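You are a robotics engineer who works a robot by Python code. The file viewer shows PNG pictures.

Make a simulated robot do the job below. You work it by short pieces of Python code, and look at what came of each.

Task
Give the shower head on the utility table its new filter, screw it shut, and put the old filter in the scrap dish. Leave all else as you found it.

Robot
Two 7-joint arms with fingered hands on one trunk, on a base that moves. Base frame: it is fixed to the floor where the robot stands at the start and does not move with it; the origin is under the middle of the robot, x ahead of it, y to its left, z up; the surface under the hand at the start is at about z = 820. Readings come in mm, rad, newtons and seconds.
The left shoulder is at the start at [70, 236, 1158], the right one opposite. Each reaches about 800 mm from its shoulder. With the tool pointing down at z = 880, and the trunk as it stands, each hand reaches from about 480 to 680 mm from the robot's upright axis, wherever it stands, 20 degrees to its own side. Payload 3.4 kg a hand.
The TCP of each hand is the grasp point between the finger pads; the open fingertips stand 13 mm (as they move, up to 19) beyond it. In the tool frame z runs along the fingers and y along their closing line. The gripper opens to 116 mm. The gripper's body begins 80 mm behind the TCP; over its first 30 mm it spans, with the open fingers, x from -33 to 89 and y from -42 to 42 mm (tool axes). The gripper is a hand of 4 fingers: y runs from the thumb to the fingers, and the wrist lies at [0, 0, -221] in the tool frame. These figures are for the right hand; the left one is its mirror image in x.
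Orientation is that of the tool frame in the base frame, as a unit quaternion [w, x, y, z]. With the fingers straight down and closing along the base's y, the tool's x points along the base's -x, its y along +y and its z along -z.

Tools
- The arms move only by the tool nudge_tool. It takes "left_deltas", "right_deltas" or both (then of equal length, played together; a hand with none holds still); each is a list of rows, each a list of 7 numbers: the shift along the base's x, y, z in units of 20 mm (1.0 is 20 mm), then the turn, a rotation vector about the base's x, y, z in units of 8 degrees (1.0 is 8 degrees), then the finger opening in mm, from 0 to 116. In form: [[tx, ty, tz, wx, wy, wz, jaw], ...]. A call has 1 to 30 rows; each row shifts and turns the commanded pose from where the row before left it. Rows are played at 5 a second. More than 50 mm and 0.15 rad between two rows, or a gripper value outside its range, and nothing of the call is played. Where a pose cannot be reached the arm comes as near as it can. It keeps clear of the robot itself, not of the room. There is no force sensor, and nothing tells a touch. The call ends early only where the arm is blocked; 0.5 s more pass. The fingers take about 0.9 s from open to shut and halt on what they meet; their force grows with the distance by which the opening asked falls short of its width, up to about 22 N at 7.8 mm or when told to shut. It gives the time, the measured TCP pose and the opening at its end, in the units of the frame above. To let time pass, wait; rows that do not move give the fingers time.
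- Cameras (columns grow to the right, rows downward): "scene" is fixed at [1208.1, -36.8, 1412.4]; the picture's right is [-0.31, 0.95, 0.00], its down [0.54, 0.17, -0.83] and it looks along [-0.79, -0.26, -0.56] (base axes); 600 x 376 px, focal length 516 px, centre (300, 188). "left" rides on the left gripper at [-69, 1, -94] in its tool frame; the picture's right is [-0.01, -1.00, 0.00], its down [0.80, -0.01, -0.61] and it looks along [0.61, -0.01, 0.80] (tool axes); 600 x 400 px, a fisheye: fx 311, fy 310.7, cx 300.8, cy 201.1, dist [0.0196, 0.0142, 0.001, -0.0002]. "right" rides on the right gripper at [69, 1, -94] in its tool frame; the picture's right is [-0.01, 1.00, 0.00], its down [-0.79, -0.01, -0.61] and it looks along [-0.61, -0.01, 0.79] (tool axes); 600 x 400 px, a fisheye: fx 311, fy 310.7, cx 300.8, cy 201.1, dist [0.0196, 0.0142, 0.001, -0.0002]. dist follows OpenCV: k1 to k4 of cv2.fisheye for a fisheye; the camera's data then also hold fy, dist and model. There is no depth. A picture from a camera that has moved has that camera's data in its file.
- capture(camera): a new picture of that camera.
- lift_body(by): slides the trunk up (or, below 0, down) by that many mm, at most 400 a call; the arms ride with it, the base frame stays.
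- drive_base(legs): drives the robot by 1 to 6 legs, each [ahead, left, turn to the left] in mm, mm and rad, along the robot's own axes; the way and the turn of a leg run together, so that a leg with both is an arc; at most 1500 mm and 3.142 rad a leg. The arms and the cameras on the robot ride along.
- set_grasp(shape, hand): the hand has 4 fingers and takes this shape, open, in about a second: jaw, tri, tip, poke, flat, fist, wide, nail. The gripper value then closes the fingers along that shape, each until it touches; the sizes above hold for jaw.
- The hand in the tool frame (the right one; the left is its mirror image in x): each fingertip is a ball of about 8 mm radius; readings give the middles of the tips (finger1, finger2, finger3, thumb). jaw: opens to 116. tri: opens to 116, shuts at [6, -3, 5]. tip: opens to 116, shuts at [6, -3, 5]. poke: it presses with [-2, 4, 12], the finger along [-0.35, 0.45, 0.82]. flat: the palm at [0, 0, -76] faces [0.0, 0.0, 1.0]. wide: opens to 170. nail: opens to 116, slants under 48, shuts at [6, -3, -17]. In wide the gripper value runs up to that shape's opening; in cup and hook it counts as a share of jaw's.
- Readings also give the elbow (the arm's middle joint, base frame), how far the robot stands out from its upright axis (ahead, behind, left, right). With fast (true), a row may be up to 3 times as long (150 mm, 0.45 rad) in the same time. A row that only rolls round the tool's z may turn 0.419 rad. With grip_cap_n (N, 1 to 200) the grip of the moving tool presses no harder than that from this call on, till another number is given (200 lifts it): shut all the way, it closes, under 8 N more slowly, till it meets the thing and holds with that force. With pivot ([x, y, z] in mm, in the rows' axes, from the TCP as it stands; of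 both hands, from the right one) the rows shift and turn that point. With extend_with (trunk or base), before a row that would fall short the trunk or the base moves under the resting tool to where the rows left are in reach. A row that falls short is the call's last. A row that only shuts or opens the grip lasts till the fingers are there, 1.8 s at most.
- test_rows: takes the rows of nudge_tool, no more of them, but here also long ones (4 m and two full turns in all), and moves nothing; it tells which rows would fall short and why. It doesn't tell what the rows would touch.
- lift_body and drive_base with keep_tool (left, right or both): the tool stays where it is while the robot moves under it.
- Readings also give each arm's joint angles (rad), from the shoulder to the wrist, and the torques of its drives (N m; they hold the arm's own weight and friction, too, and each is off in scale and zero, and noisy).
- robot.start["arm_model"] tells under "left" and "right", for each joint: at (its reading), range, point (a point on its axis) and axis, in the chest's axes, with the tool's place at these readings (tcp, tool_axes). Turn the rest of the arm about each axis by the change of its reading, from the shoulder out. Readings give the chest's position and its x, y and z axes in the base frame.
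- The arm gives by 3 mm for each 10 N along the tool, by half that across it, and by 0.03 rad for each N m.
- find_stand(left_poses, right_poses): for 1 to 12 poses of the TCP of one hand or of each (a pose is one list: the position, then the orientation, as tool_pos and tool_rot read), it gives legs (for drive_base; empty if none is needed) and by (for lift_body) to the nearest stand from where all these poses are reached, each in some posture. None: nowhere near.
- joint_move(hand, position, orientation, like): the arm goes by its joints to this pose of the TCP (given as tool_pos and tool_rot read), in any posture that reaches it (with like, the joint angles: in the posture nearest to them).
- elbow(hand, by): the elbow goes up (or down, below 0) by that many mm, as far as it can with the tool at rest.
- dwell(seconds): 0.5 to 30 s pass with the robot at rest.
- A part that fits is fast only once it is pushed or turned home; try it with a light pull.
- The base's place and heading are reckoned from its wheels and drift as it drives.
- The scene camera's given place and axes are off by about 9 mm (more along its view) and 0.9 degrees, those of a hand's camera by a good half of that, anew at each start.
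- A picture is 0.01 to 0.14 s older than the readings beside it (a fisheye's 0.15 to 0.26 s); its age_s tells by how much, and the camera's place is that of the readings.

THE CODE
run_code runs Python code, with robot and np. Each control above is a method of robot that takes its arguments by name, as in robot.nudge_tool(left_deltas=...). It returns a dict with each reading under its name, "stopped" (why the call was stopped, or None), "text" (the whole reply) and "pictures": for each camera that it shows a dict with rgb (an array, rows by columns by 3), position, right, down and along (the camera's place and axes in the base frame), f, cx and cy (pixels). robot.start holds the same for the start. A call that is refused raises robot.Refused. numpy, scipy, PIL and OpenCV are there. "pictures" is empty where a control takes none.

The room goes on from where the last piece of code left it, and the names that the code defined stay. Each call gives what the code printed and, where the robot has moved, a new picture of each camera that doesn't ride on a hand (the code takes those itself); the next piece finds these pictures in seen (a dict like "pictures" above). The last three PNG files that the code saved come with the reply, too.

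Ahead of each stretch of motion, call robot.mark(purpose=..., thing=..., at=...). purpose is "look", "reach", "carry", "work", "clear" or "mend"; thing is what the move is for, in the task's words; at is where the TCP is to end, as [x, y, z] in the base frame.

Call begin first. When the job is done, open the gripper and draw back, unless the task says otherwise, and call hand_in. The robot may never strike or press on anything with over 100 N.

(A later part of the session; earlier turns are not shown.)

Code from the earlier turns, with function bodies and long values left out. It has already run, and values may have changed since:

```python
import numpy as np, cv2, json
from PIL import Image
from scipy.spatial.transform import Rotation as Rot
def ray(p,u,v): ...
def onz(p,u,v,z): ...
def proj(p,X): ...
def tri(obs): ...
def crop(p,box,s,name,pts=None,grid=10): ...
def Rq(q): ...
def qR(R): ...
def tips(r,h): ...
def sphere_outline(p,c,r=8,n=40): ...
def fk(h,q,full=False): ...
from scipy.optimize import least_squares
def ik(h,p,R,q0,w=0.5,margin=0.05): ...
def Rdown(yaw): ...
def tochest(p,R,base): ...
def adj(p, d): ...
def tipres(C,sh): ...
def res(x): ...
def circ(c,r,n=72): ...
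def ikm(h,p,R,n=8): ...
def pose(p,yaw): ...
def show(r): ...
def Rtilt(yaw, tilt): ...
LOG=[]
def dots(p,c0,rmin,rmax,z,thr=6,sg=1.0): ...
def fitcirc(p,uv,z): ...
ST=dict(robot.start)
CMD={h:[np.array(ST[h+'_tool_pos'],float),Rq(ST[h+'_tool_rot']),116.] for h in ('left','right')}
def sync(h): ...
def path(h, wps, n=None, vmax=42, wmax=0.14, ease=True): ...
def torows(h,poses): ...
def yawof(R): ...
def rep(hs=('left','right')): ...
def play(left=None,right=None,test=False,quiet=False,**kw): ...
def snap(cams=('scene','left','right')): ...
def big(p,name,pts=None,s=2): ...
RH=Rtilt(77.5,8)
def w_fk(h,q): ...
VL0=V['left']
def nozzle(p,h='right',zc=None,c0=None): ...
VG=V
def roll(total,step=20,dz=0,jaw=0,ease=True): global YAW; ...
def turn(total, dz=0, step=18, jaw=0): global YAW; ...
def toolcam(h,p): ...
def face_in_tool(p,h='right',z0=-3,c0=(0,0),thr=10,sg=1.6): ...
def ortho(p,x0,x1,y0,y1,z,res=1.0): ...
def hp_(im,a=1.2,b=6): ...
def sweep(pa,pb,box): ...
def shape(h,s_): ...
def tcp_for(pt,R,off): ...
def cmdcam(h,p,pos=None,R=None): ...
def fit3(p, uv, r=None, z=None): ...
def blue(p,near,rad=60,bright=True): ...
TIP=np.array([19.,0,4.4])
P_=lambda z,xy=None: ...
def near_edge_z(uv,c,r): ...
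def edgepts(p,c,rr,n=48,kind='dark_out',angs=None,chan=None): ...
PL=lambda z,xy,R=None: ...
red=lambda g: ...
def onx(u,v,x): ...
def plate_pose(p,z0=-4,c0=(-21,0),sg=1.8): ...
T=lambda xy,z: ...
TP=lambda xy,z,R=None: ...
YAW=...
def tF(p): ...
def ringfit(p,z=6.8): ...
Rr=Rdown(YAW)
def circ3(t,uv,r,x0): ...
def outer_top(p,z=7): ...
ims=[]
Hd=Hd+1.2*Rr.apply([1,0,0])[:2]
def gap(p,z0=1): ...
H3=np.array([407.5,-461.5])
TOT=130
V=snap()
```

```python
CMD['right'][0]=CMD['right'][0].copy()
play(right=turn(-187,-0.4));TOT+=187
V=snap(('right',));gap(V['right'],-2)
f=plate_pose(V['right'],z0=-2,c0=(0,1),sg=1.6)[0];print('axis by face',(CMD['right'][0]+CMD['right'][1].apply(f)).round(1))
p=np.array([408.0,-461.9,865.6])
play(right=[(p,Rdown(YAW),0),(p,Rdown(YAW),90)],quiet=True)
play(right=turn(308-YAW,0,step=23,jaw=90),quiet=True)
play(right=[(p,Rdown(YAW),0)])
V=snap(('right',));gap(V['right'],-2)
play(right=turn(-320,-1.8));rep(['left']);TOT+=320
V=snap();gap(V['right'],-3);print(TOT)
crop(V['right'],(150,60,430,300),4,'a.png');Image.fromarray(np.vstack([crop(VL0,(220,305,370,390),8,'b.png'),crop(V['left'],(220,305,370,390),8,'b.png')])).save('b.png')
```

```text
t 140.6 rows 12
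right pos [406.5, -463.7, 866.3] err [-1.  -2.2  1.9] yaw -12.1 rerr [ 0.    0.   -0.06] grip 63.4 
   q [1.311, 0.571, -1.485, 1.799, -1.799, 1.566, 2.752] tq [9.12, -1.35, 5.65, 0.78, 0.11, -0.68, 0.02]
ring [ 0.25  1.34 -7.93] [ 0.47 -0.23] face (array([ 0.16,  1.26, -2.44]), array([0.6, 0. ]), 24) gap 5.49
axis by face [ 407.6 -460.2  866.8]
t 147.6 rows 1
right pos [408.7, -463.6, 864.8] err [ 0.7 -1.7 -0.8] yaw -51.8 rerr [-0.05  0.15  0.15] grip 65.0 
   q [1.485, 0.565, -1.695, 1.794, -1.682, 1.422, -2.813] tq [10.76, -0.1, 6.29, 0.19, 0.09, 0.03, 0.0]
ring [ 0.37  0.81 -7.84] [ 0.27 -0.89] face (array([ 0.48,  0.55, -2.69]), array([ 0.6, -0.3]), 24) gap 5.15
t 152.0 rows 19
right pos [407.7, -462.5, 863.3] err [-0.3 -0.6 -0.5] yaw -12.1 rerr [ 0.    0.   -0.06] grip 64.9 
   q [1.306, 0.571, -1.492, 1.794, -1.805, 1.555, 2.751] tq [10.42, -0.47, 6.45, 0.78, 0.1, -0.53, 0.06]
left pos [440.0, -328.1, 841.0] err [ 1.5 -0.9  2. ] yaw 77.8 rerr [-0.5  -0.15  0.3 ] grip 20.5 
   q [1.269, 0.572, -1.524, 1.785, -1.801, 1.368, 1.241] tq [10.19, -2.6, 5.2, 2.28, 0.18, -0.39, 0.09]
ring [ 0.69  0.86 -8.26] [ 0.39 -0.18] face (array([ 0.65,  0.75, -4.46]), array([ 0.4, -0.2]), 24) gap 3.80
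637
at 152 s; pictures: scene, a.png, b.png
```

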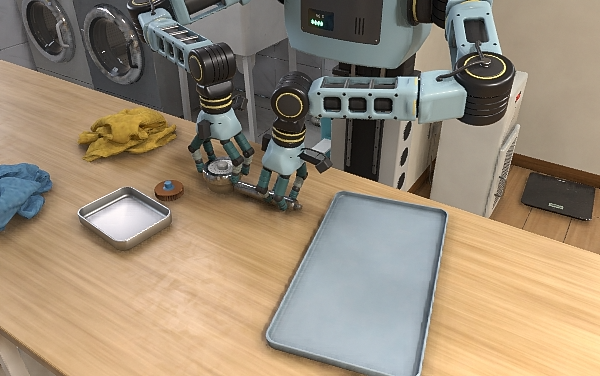

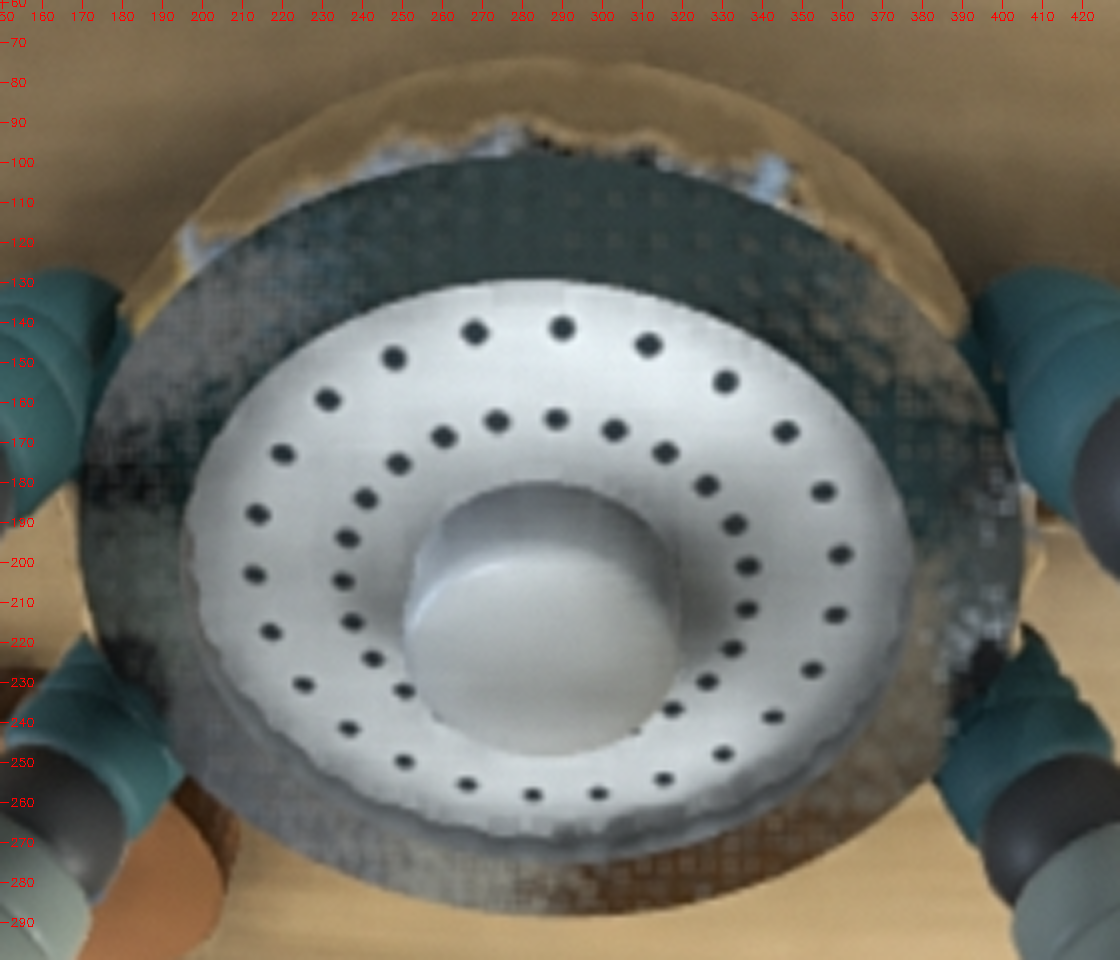

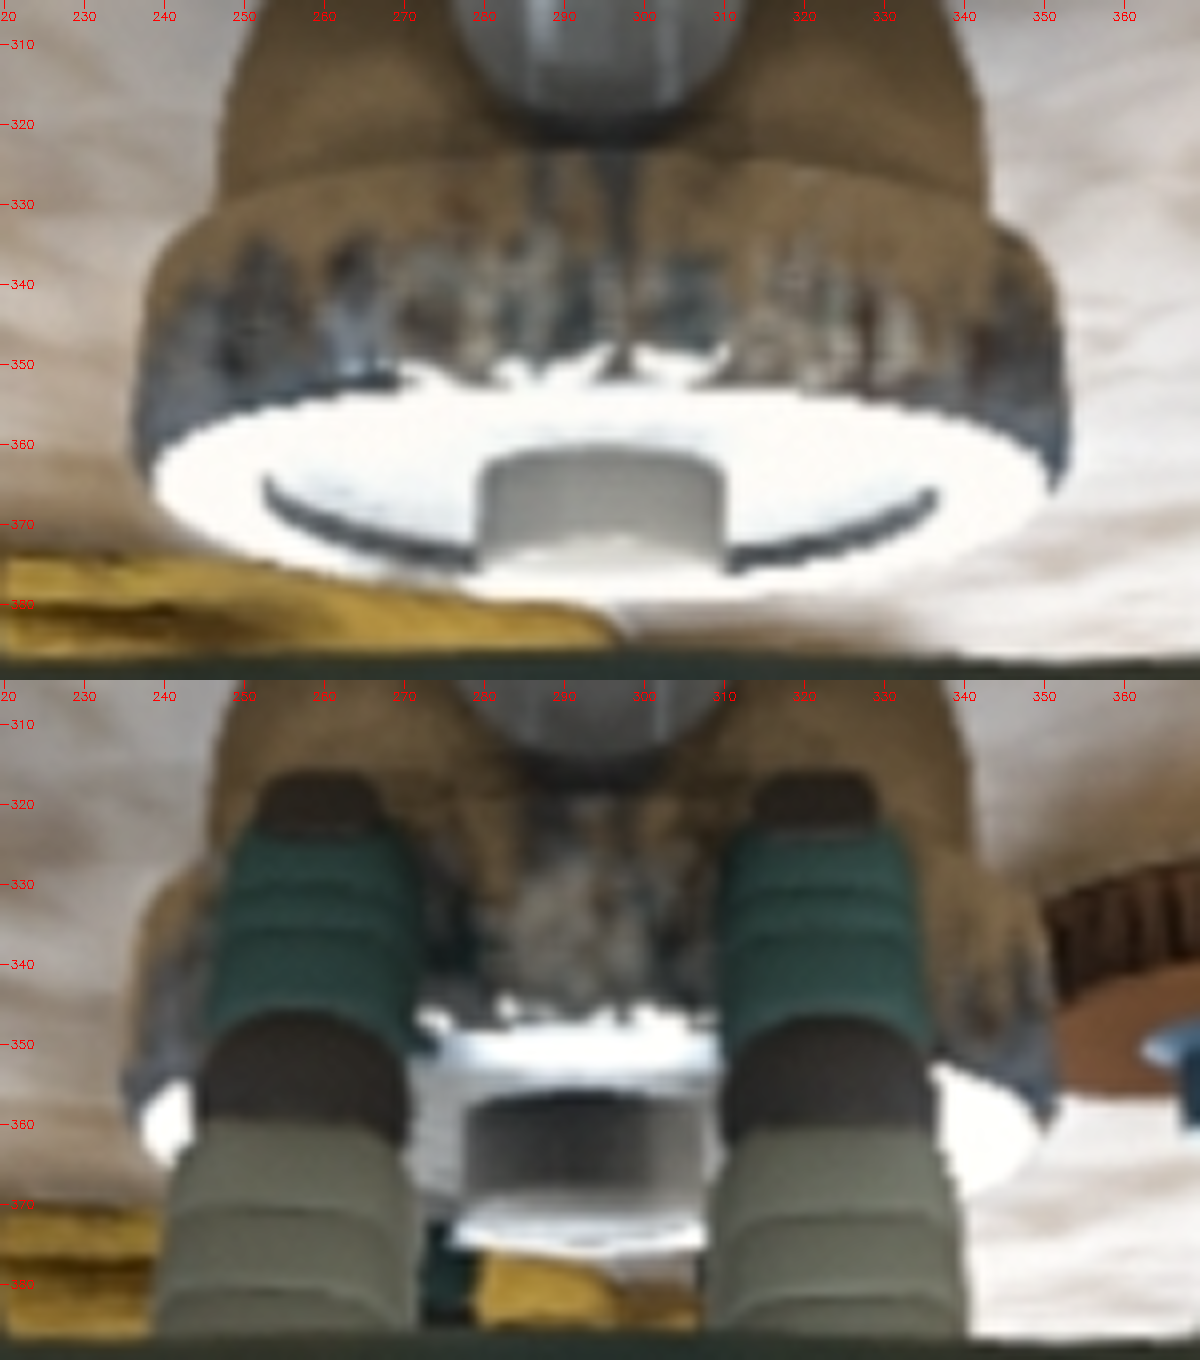

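```python
p=np.array([408.0,-461.9,864.6])
play(right=[(p,Rdown(YAW),90)],quiet=True)
play(right=turn(152,0,step=23,jaw=90),quiet=True)
play(right=[(p,Rdown(YAW),0)])
V=snap(('right',));gap(V['right'],-4);VT0=V['right']
def status():
    Rm=Rq(ST['right_tool_rot']);print('TOT',TOT,'yaw lag %.2f'%np.degrees((Rm*CMD['right'][1].inv()).as_rotvec())[2],'tq7',ST['right_joint torques'][6],'left yaw %.2f'%yawof(Rq(ST['left_tool_rot'])),'left tq7',ST['left_joint torques'][6],ST['left_tool_pos'])
    return ST['right_joint torques'][6]
for step in (35,20,15,15,15,15):
    play(right=roll(-step,10,-0.005*step,ease=False),quiet=True);TOT+=step
    if abs(status())>0.3: break
V=snap();gap(V['right'],-4)
Image.fromarray(np.hstack([crop(VT0,(150,60,430,300),3,'a.png'),crop(V['right'],(150,60,430,300),3,'a.png')])).save('a.png');Image.fromarray(np.vstack([crop(VL0,(220,305,370,390),8,'b.png'),crop(V['left'],(220,305,370,390),8,'b.png')])).save('b.png')
```

```text
t 157.2 rows 1
right pos [407.8, -462.7, 864.7] err [-0.2 -0.8  0.1] yaw 140.0 rerr [-0.03  0.25  0.01] grip 65.5 
   q [1.421, 0.567, -1.618, 1.791, -1.723, 1.477, 0.112] tq [10.95, 0.55, 6.32, 0.31, -0.1, 0.24, -0.02]
ring [ 2.6   1.14 -7.88] [0.65 0.38] face (array([ 1.4 ,  1.57, -3.6 ]), array([ 0.3, -0.1]), 24) gap 4.28
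TOT 672 yaw lag -0.05 tq7 0.02 left yaw 77.55 left tq7 0.15 [439.3, -329.8, 841.1]
TOT 692 yaw lag 0.06 tq7 0.03 left yaw 77.49 left tq7 0.17 [439.2, -329.8, 841.1]
TOT 707 yaw lag 0.05 tq7 0.02 left yaw 77.32 left tq7 0.14 [439.1, -329.8, 841.2]
TOT 722 yaw lag 0.13 tq7 0.05 left yaw 77.32 left tq7 0.09 [439.3, -329.6, 841.2]
TOT 737 yaw lag 0.13 tq7 0.13 left yaw 77.32 left tq7 0.07 [439.6, -329.5, 841.3]
TOT 752 yaw lag 1.24 tq7 0.52 left yaw 77.32 left tq7 0.14 [440.6, -328.6, 842.7]
ring [ 2.64  1.26 -7.54] [0.56 0.05] face (array([ 2.49,  1.58, -4.03]), array([ 0.2, -0.1]), 24) gap 3.51
at 164 s; pictures: scene, a.png, b.png
```

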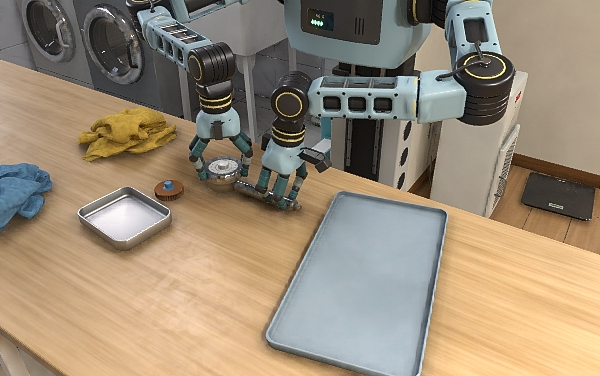

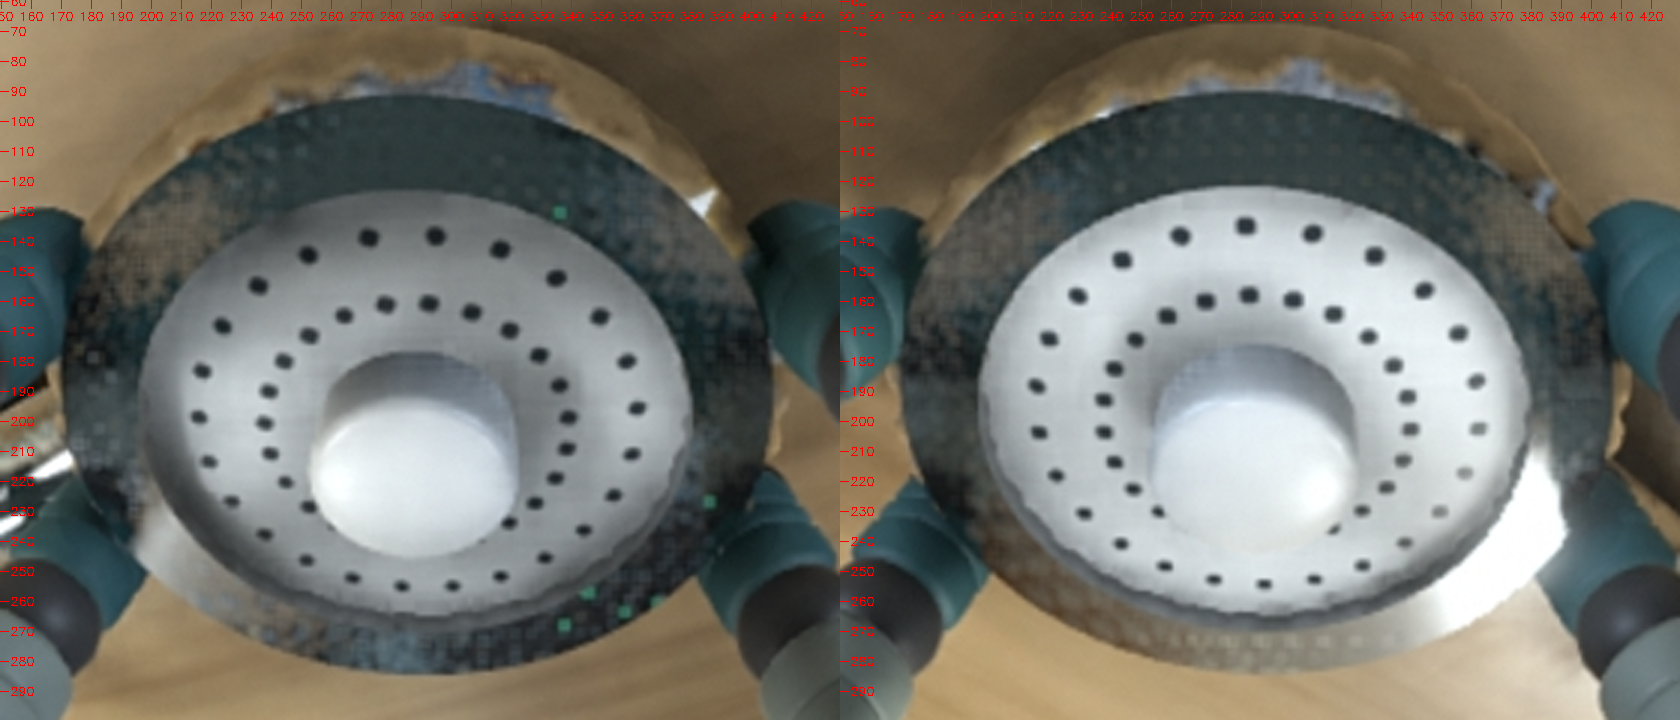

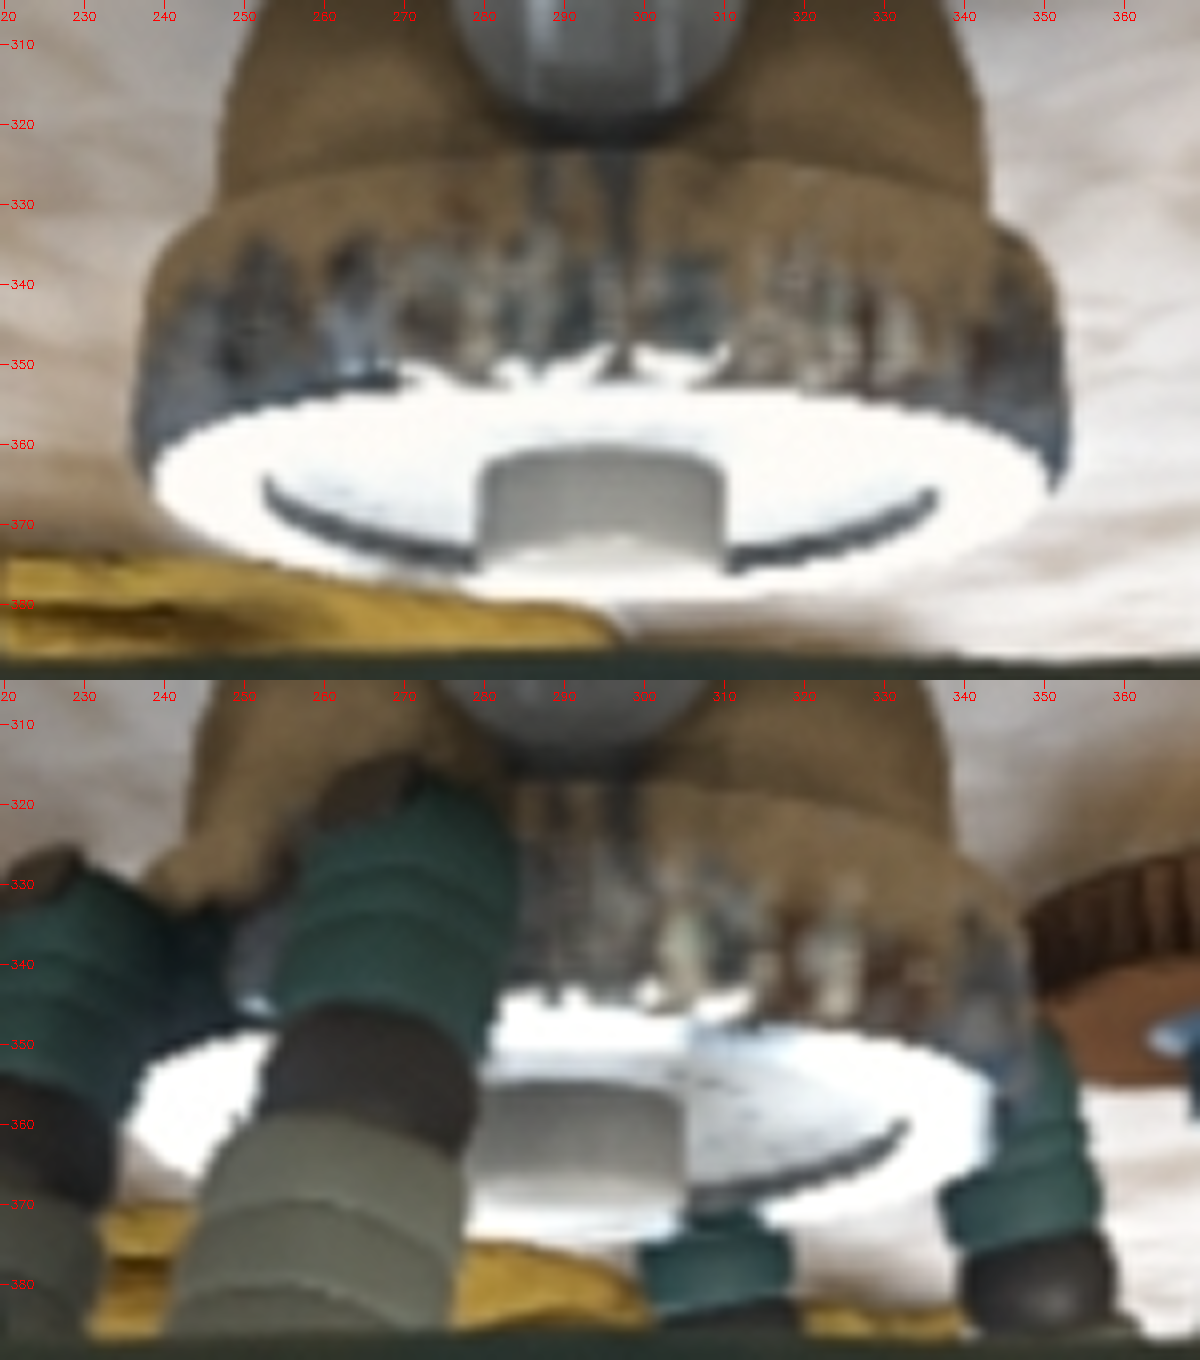

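```python
robot.mark(purpose="work",thing="shower head ring: screw it shut",at=[408,-462,864])
play(right=roll(-5,5,0,ease=False));TOT+=5
status()
S=snap()
print(gap(S['right'],860) if False else '')
Image.fromarray(S['right']['rgb']).resize((1200,800)).save('r.png')
crop(S['scene'],(100,120,300,260),5,'s.png')
```

```text
t 164.6 rows 1
right pos [407.6, -463.8, 863.6] err [-0.4 -1.9 -0.4] yaw 21.7 rerr [-0.02  0.11  1.68] grip 65.3 
   q [1.328, 0.574, -1.517, 1.798, -1.787, 1.539, 2.168] tq [11.94, 0.91, 7.66, -0.59, -0.75, -0.49, 0.74]
TOT 757 yaw lag 1.68 tq7 0.74 left yaw 77.24 left tq7 0.17 [440.8, -328.7, 842.7]
at 165 s; pictures: scene, r.png, s.png
```

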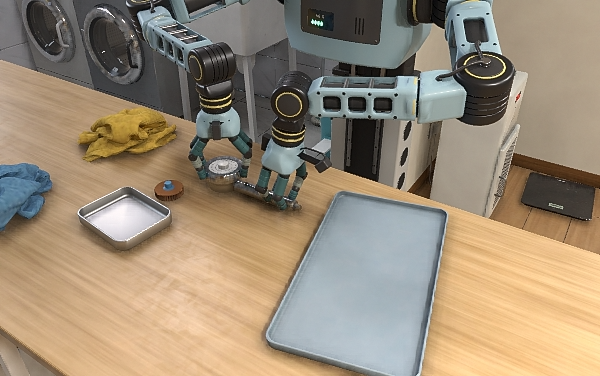

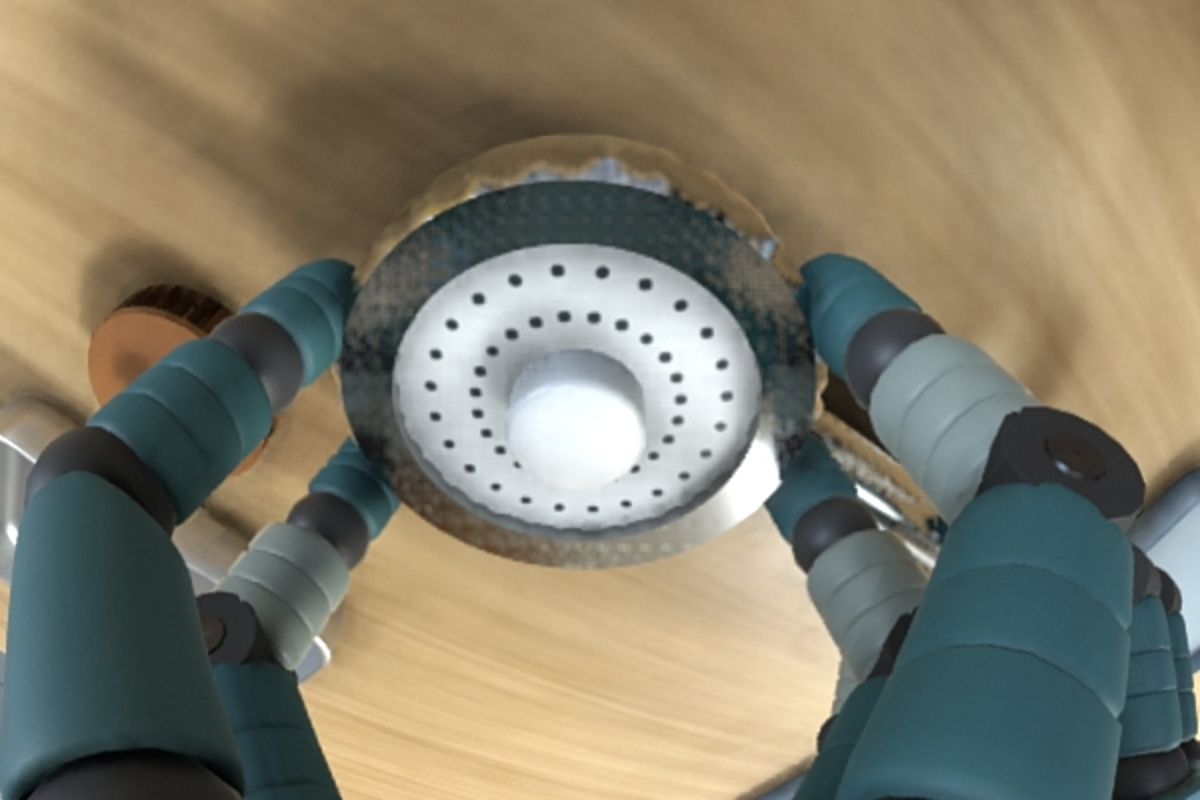

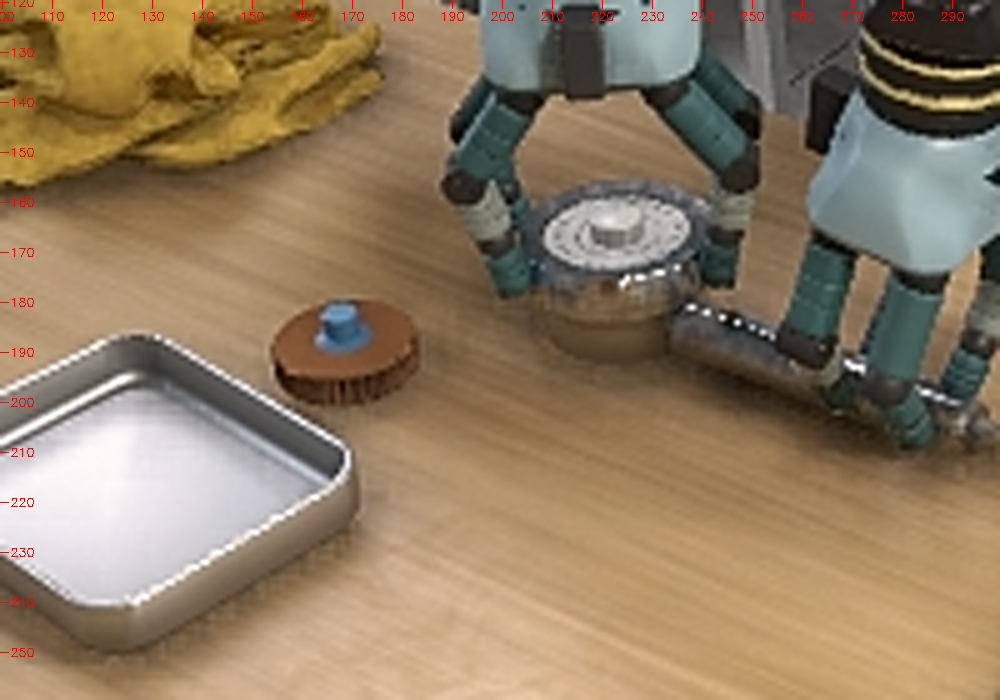

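```python
S0=S
play(right=roll(-6,6,0,ease=False));TOT+=6
status()
print(ST['right_fingertips'])
S=snap()
Image.fromarray(np.vstack([S0['right']['rgb'],S['right']['rgb']])).resize((900,1200)).save('r.png')
```

```text
t 165.5 rows 1
right pos [405.9, -462.8, 862.5] err [-2.1 -0.9 -1.5] yaw 16.1 rerr [0.21 0.14 2.1 ] grip 65.3 
   q [1.321, 0.574, -1.51, 1.798, -1.789, 1.545, 2.264] tq [11.99, 1.31, 7.99, -1.14, -0.99, -0.63, 1.06]
TOT 763 yaw lag 2.10 tq7 1.06 left yaw 77.07 left tq7 0.25 [441.4, -328.3, 842.2]
[[18.9, 43.0, 4.9], [-19.4, 42.6, 5.0], [-19.6, -39.9, 4.8], [18.4, -41.4, 3.9]]
at 165 s; pictures: scene, r.png
```

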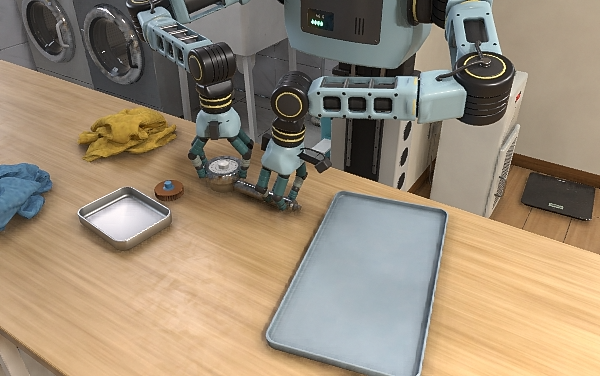

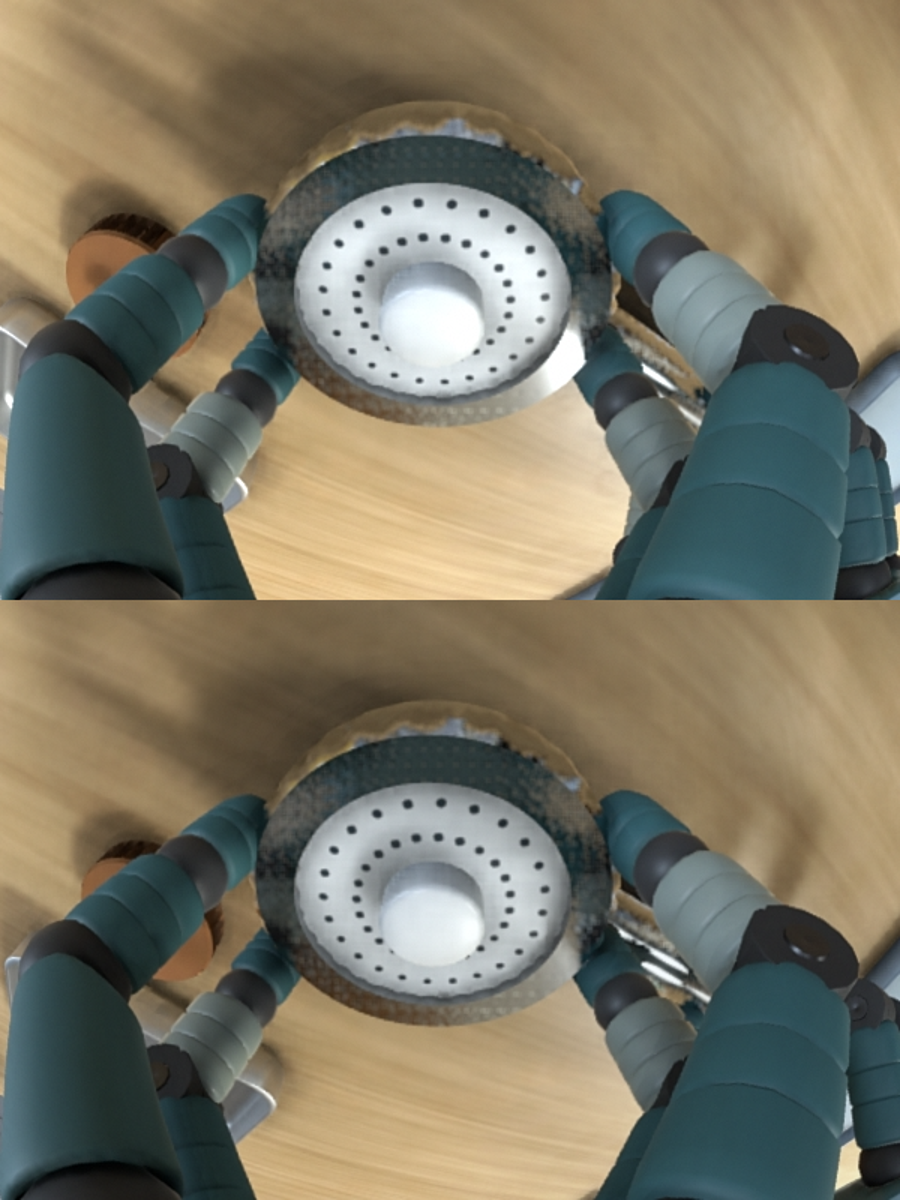

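```python
gap(S['right'])
last=None
for c,p,st in LOG:
    if st.get('time')!=last and 'right_joint torques' in st and (st['time']<70 or st['time']>150):
        last=st['time']
        print(st['time'],st['right_tool_pos'],'yaw %.1f'%yawof(Rq(st['right_tool_rot'])),st['right_grip_width'],'tq7',st['right_joint torques'][6],'L tq7',st['left_joint torques'][6], 'Lyaw %.1f'%yawof(Rq(st['left_tool_rot'])))
```

```text
ring [ 2.65  1.38 -7.39] [0.33 0.06] face (array([ 2.7 ,  1.62, -4.11]), array([ 0.3, -0. ]), 24) gap 3.28
7.0 [228.0, -794.0, 1058.0] yaw -13.9 116.0 tq7 -0.06 L tq7 -0.03 Lyaw 77.5
10.2 [228.6, -794.5, 1057.8] yaw -13.9 116.0 tq7 -0.04 L tq7 0.02 Lyaw 77.3
14.3 [408.8, -461.4, 937.9] yaw -7.8 116.0 tq7 -0.03 L tq7 0.02 Lyaw 77.5
17.9 [407.5, -464.2, 863.3] yaw -7.7 65.6 tq7 0.0 L tq7 0.07 Lyaw 77.5
20.3 [408.5, -462.3, 864.4] yaw 52.1 65.1 tq7 -0.13 L tq7 0.1 Lyaw 77.5
22.6 [407.5, -462.1, 864.7] yaw 164.5 65.1 tq7 -0.13 L tq7 0.18 Lyaw 77.3
25.0 [407.8, -460.9, 864.8] yaw -60.4 65.0 tq7 -0.06 L tq7 0.08 Lyaw 77.3
26.1 [407.8, -461.6, 867.6] yaw -60.6 65.0 tq7 -0.08 L tq7 0.02 Lyaw 77.3
32.5 [408.4, -461.9, 866.0] yaw -11.8 65.5 tq7 -0.04 L tq7 0.03 Lyaw 77.3
35.3 [408.5, -461.2, 867.5] yaw 148.2 65.2 tq7 -0.12 L tq7 0.07 Lyaw 77.5
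38.2 [407.4, -461.2, 868.5] yaw -52.1 64.7 tq7 -0.09 L tq7 0.04 Lyaw 77.6
45.3 [408.6, -461.5, 867.7] yaw -11.8 65.7 tq7 -0.11 L tq7 -0.03 Lyaw 77.7
47.7 [408.2, -462.3, 869.9] yaw 118.0 64.7 tq7 -0.12 L tq7 0.03 Lyaw 77.4
48.9 [407.1, -461.4, 904.4] yaw 117.9 64.6 tq7 -0.03 L tq7 0.07 Lyaw 77.4
51.5 [361.9, -573.5, 835.9] yaw 100.1 64.4 tq7 -0.02 L tq7 0.0 Lyaw 77.4
53.1 [360.5, -572.1, 835.1] yaw 100.1 89.6 tq7 -0.05 L tq7 0.03 Lyaw 77.4
55.6 [389.6, -505.8, 921.0] yaw 100.1 115.1 tq7 -0.04 L tq7 0.05 Lyaw 77.4
57.2 [404.2, -457.4, 897.4] yaw 100.1 43.7 tq7 -0.05 L tq7 0.06 Lyaw 77.4
58.5 [406.2, -443.9, 890.8] yaw 100.1 33.1 tq7 -0.01 L tq7 0.08 Lyaw 77.4
60.8 [404.4, -444.3, 882.9] yaw 100.1 8.1 tq7 -0.03 L tq7 0.08 Lyaw 77.4
62.1 [405.2, -443.5, 892.1] yaw 100.1 8.0 tq7 -0.04 L tq7 0.08 Lyaw 77.4
63.2 [405.0, -443.9, 904.3] yaw 100.1 7.4 tq7 -0.05 L tq7 0.07 Lyaw 77.4
65.7 [527.0, -418.6, 848.9] yaw 100.3 0.0 tq7 -0.01 L tq7 -0.05 Lyaw 77.4
66.7 [525.3, -419.4, 863.2] yaw 100.3 0.0 tq7 -0.1 L tq7 0.09 Lyaw 77.5
68.6 [406.1, -447.1, 906.0] yaw 99.9 19.5 tq7 -0.07 L tq7 0.12 Lyaw 77.5
69.6 [404.3, -450.0, 885.4] yaw 99.9 19.5 tq7 -0.03 L tq7 0.13 Lyaw 77.5
152.0 [407.7, -462.5, 863.3] yaw -12.1 64.9 tq7 0.06 L tq7 0.09 Lyaw 77.8
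157.2 [407.8, -462.7, 864.7] yaw 140.0 65.5 tq7 -0.02 L tq7 0.13 Lyaw 77.6
163.8 [407.9, -463.8, 863.6] yaw 26.2 65.6 tq7 0.52 L tq7 0.14 Lyaw 77.3
164.6 [407.6, -463.8, 863.6] yaw 21.7 65.3 tq7 0.74 L tq7 0.17 Lyaw 77.2
165.5 [405.9, -462.8, 862.5] yaw 16.1 65.3 tq7 1.06 L tq7 0.25 Lyaw 77.1
at 165 s; pictures: none, as the robot has not moved
```

```python
RG=Rtilt(16,-22)
G_=lambda z,xy:tcp_for([*xy,z],RG,TIP)
OS=np.array([466,-562.]);DS=np.array([576,-585.])
print(G_(843,OS),G_(845,DS),RG.apply([0,0,-221]))
sc=S['scene']
print('knob top',onz(sc,167.3,182.3,847))
p0=CMD['right'][0]
ps=path('right',[(p0+[0,0,42],Rdown(YAW),90),(G_(895,OS),RG,30),(G_(843,OS),RG,24),(G_(885,OS),RG,24),(G_(885,DS),RG,24),(G_(845,DS),RG,24)])
play(right=ps,test=True)
pL=CMD['left'][0]
pl=path('left',[(pL+[0,0,45],RH,44),(np.array([440,-200,960]),RH,116)])
play(left=pl,test=True);
```

```text
[ 481.3496423  -557.5985609   854.19713423] [ 591.3496423  -580.5985609   856.19713423] [-79.58098821 -22.81948116 204.90763186]
knob top [ 468.66385267 -552.8430372   847.        ]
14 every row is in reach
right fingertips at the last pose, as now bent (base frame): [[565.0, -544.0, 844.0], [599.0, -535.0, 859.0], [621.0, -614.0, 859.0], [588.0, -625.0, 846.0]]
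7 every row is in reach
left fingertips at the last pose, as now bent (base frame): [[428.0, -179.0, 955.0], [421.0, -216.0, 959.0], [451.0, -223.0, 959.0], [461.0, -188.0, 954.0]]
at 165 s; pictures: scene
```

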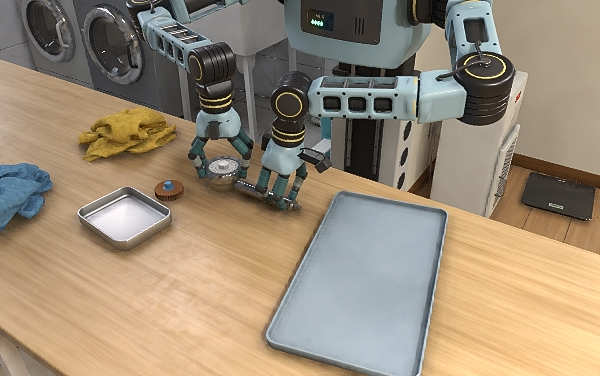

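```python
print('head knob by scene',onz(sc,222.9,162.5,880))
p0=CMD['right'][0].copy();R0=CMD['right'][1];pL=CMD['left'][0].copy()
robot.mark(purpose="clear",thing="shower head",at=[408,-462,906])
play(right=[(p0,R0,90)],quiet=True)
play(left=[(pL,RH,46)],quiet=True)
pr=[(p0+[0,0,z],R0,90) for z in (8,24,42)]
pl=[(pL+[0,0,z],RH,46) for z in (8,24,45)]
play(left=pl,right=pr)
S=snap()
crop(S['scene'],(100,120,320,260),5,'s.png')
Image.fromarray(S['right']['rgb']).resize((1200,800)).save('r.png')
```

```text
head knob by scene [ 413.03323661 -453.00183445  880.        ]
t 169.0 rows 3
left pos [440.0, -328.6, 884.6] err [ 1.5 -1.4  0.6] yaw 77.5 rerr [-0.09 -0.13 -0.03] grip 46.0 
   q [1.335, 0.578, -1.471, 1.827, -1.733, 1.456, 1.262] tq [12.99, -2.88, 7.2, 1.84, 0.15, -0.19, 0.0]
right pos [406.2, -462.0, 906.3] err [-1.8 -0.1  0.3] yaw 14.4 rerr [0.23 0.03 0.36] grip 90.1 
   q [1.382, 0.578, -1.45, 1.824, -1.719, 1.623, 2.307] tq [10.72, -0.45, 6.4, 0.3, 0.05, 0.05, -0.02]
at 169 s; pictures: scene, s.png, r.png
```

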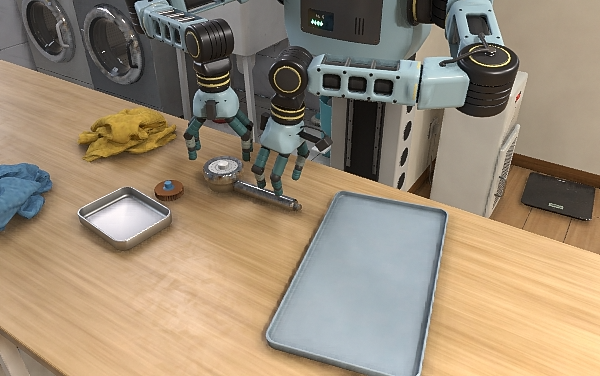

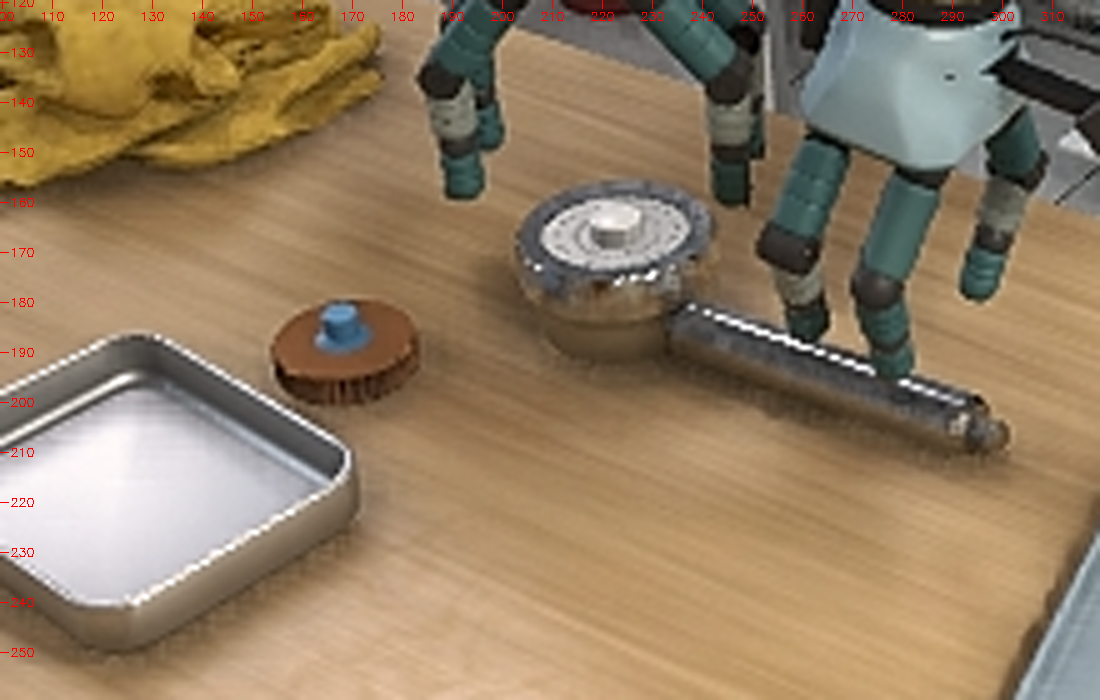

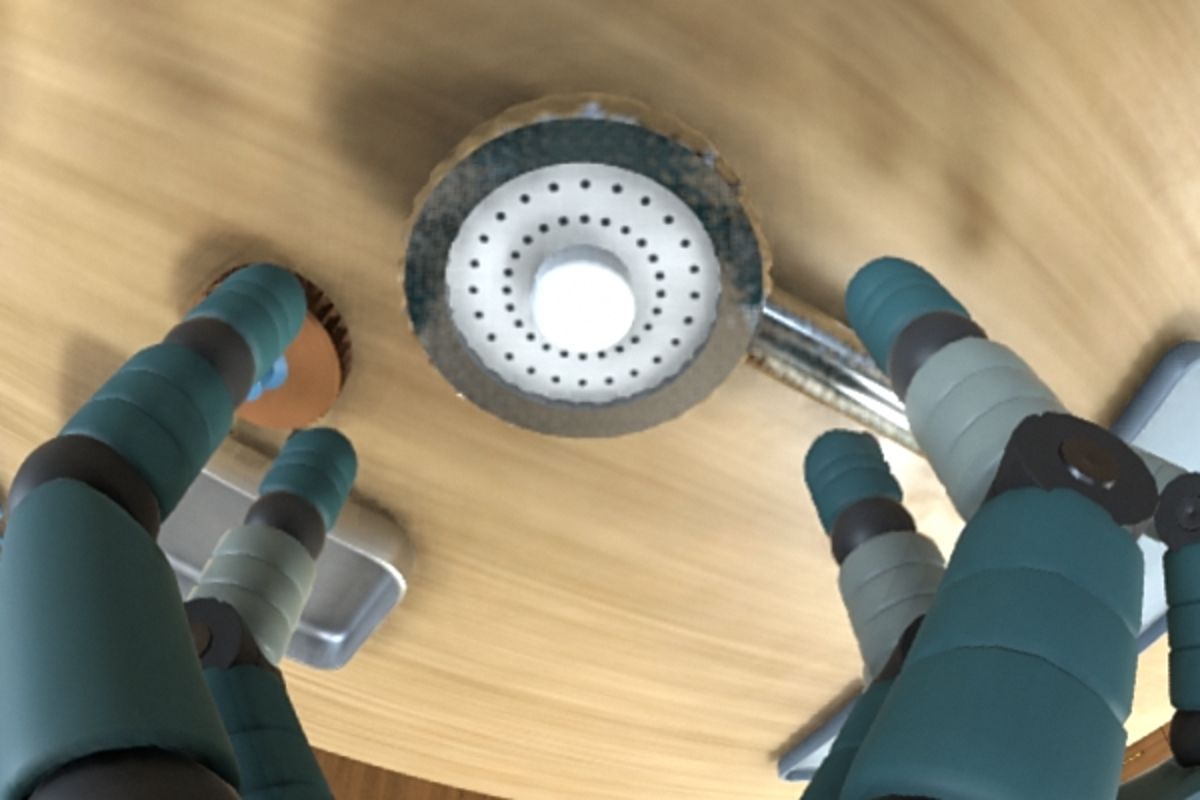

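```python
robot.mark(purpose="reach",thing="old filter",at=G_(843,OS).round().tolist())
pr=path('right',[(G_(900,[440,-525]),Rtilt(15,-14),60),(G_(872,OS),RG,30)],n=7)
pl=path('left',[(np.array([440,-290,925]),RH,70),(np.array([440,-200,960]),RH,116)],n=7)
play(left=pl,right=pr)
S=snap()
r=cmdcam('right',S['right'])
pts=[proj(r,np.array([*OS,847.])),proj(r,np.array([*OS,834.]))]
print(pts)
crop(S['right'],(200,60,400,260),5,'r.png',pts=[np.ravel(p)[:2] for p in pts])
Image.fromarray(S['right']['rgb']).resize((1200,800)).save('r2.png')
```

```text
t 171.1 rows 7
left pos [439.5, -201.5, 960.8] err [-0.5 -1.5  0.8] yaw 77.3 rerr [-0.09 -0.14 -0.19] grip 115.4 
   q [1.405, 1.03, -1.314, 2.107, -1.529, 1.585, 1.098] tq [10.41, -2.03, 6.52, 1.29, 0.13, -0.24, 0.08]
right pos [482.0, -559.6, 883.4] err [ 0.7 -2.   0.2] yaw 16.0 rerr [-0.08  0.09  0.03] grip 28.6 
   q [1.264, 0.878, -1.41, 1.822, -1.939, 1.194, 2.009] tq [9.86, 1.06, 6.04, 1.16, -0.2, -0.38, -0.01]
[array([[285.18453014,  94.96366994]]), array([[286.31048668,  74.4634092 ]])]
at 171 s; pictures: scene, r.png, r2.png
```

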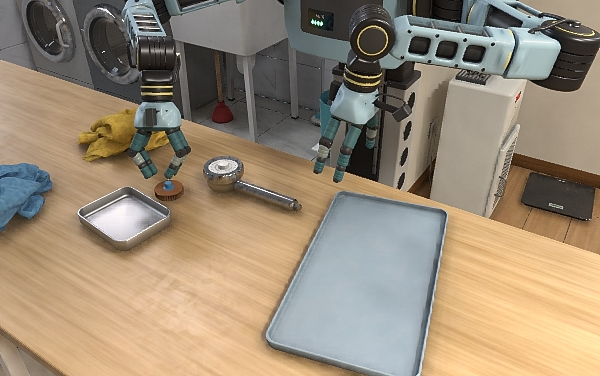

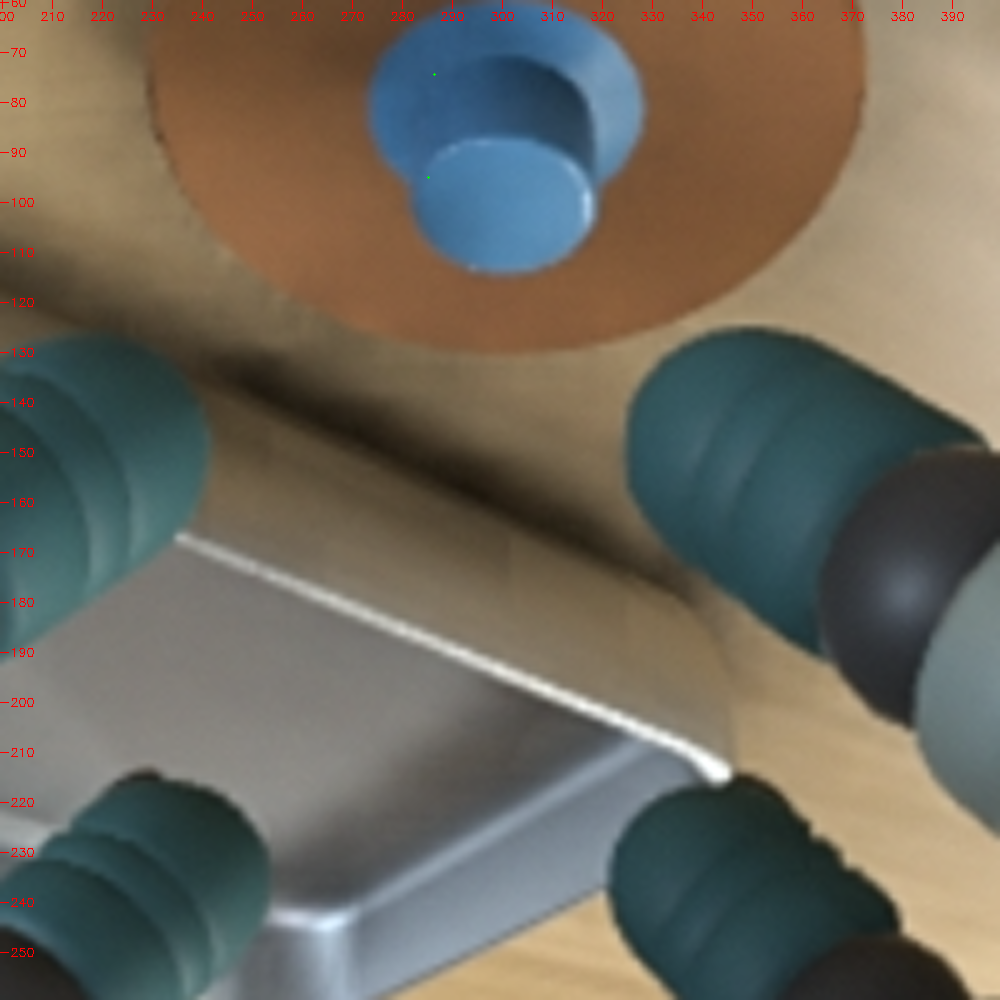

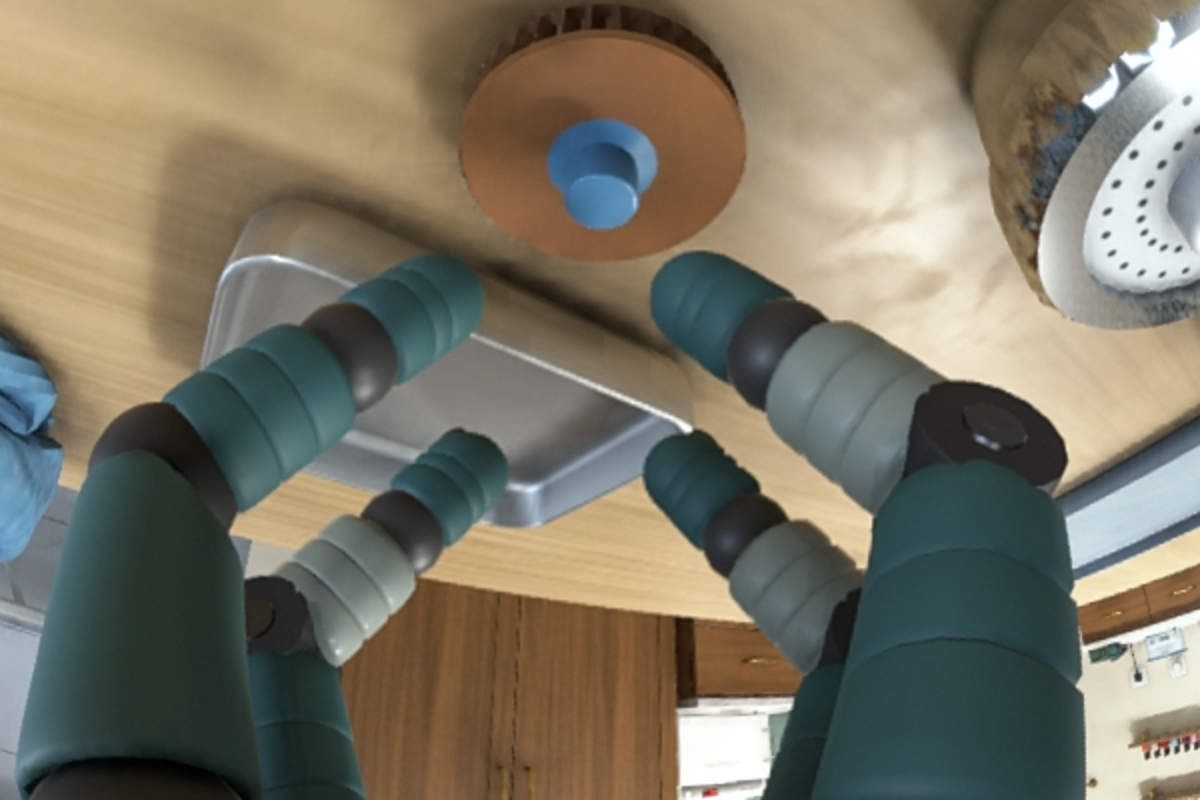

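```python
for nm,c in (('cmd',r),('meas',S['right'])):
    print(nm,'top',onz(c,300.3,100.5,847),'flange',onz(c,301,80.5,835))
    print(' top edge',[onz(c,u,v,847).round(1) for u,v in ((282.2,100),(318.7,100),(300.5,87),(300.5,114))])
    print(' disc edge',[onz(c,u,v,834).round(1) for u,v in ((230.5,75),(372.3,73),(301,14.5),(301,130))])
    print(' rim',[onz(c,u,v,846).round(1) for u,v in ((135,130),(236,167),(344,214),(266,263),(150,235),(103,175))])
print(ST['right_fingertips'])
print([proj(r,CMD['right'][0]+RG.apply(t)) for t in ST['right_fingertips']])
```

```text
cmd top [ 467.17207431 -555.90581604  847.        ] flange [ 466.69693495 -555.76134406  835.        ]
 top edge [array([ 468.7, -562.5,  847. ]), array([ 465. , -549.4,  847. ]), array([ 460.9, -557.6,  847. ]), array([ 473.9, -554. ,  847. ])]
 disc edge [array([ 471.4, -583.8,  834. ]), array([ 455.2, -529.5,  834. ]), array([ 439. , -563.5,  834. ]), array([ 495.7, -547.7,  834. ])]
 rim [array([ 499.7, -623.6,  846. ]), array([ 516.7, -574.8,  846. ]), array([ 547.5, -505.6,  846. ]), array([ 650.4, -536.4,  846. ]), array([ 620.2, -634. ,  846. ]), array([ 541.8, -650.8,  846. ])]
meas top [ 465.1463895  -557.22463439  847.        ] flange [ 464.77910394 -557.04502255  835.        ]
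 top edge [array([ 466.6, -563.7,  847. ]), array([ 463. , -550.8,  847. ]), array([ 459. , -558.9,  847. ]), array([ 471.8, -555.3,  847. ])]
 disc edge [array([ 469.4, -584.7,  834. ]), array([ 453.4, -531.1,  834. ]), array([ 437.5, -564.7,  834. ]), array([ 493.3, -549.1,  834. ])]
 rim [array([ 497.1, -623.8,  846. ]), array([ 513.8, -575.9,  846. ]), array([ 544. , -507.8,  846. ]), array([ 644.5, -538.2,  846. ]), array([ 615.1, -633.9,  846. ]), array([ 538.4, -650.6,  846. ])]
[[19.3, 20.8, 4.6], [-18.8, 21.0, 4.1], [-19.6, -20.6, 3.4], [18.8, -21.5, 4.1]]
[array([[348.14703788, 144.45276766]]), array([[340.73523916, 233.53363791]]), array([[234.43087208, 236.26007378]]), array([[216.54228274, 148.04563936]])]
at 171 s; pictures: none, as the robot has not moved
```

```python
OS=np.array([467.0,-556.3])
robot.mark(purpose="reach",thing="old filter",at=G_(843,OS).round().tolist())
play(right=[(G_(866,OS+[0,-2]),RG,29),(G_(854,OS),RG,27),(G_(846,OS),RG,26),(G_(843,OS),RG,26)])
S=snap(('right',))
r=cmdcam('right',S['right'])
pts=[proj(r,np.array([*OS,847.])),proj(r,np.array([*OS,835.]))]
print(pts,ST['right_fingertips'])
crop(S['right'],(190,70,390,270),5,'r.png',pts=[np.ravel(p)[:2] for p in pts]);
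```

```text
t 172.5 rows 4
right pos [483.1, -551.7, 856.1] err [0.8 0.2 1.9] yaw 16.0 rerr [-0.08  0.09  0.03] grip 27.4 
   q [1.265, 0.855, -1.475, 1.799, -1.965, 1.136, 2.033] tq [7.76, 1.3, 4.89, 0.41, 0.0, -0.05, -0.1]
[array([[282.19811132, 155.29207909]]), array([[283.51220468, 127.5223704 ]])] [[19.3, 20.8, 4.6], [-18.8, 21.0, 4.1], [-19.6, -20.6, 3.4], [18.4, -20.9, 4.1]]
at 173 s; pictures: scene, r.png
```

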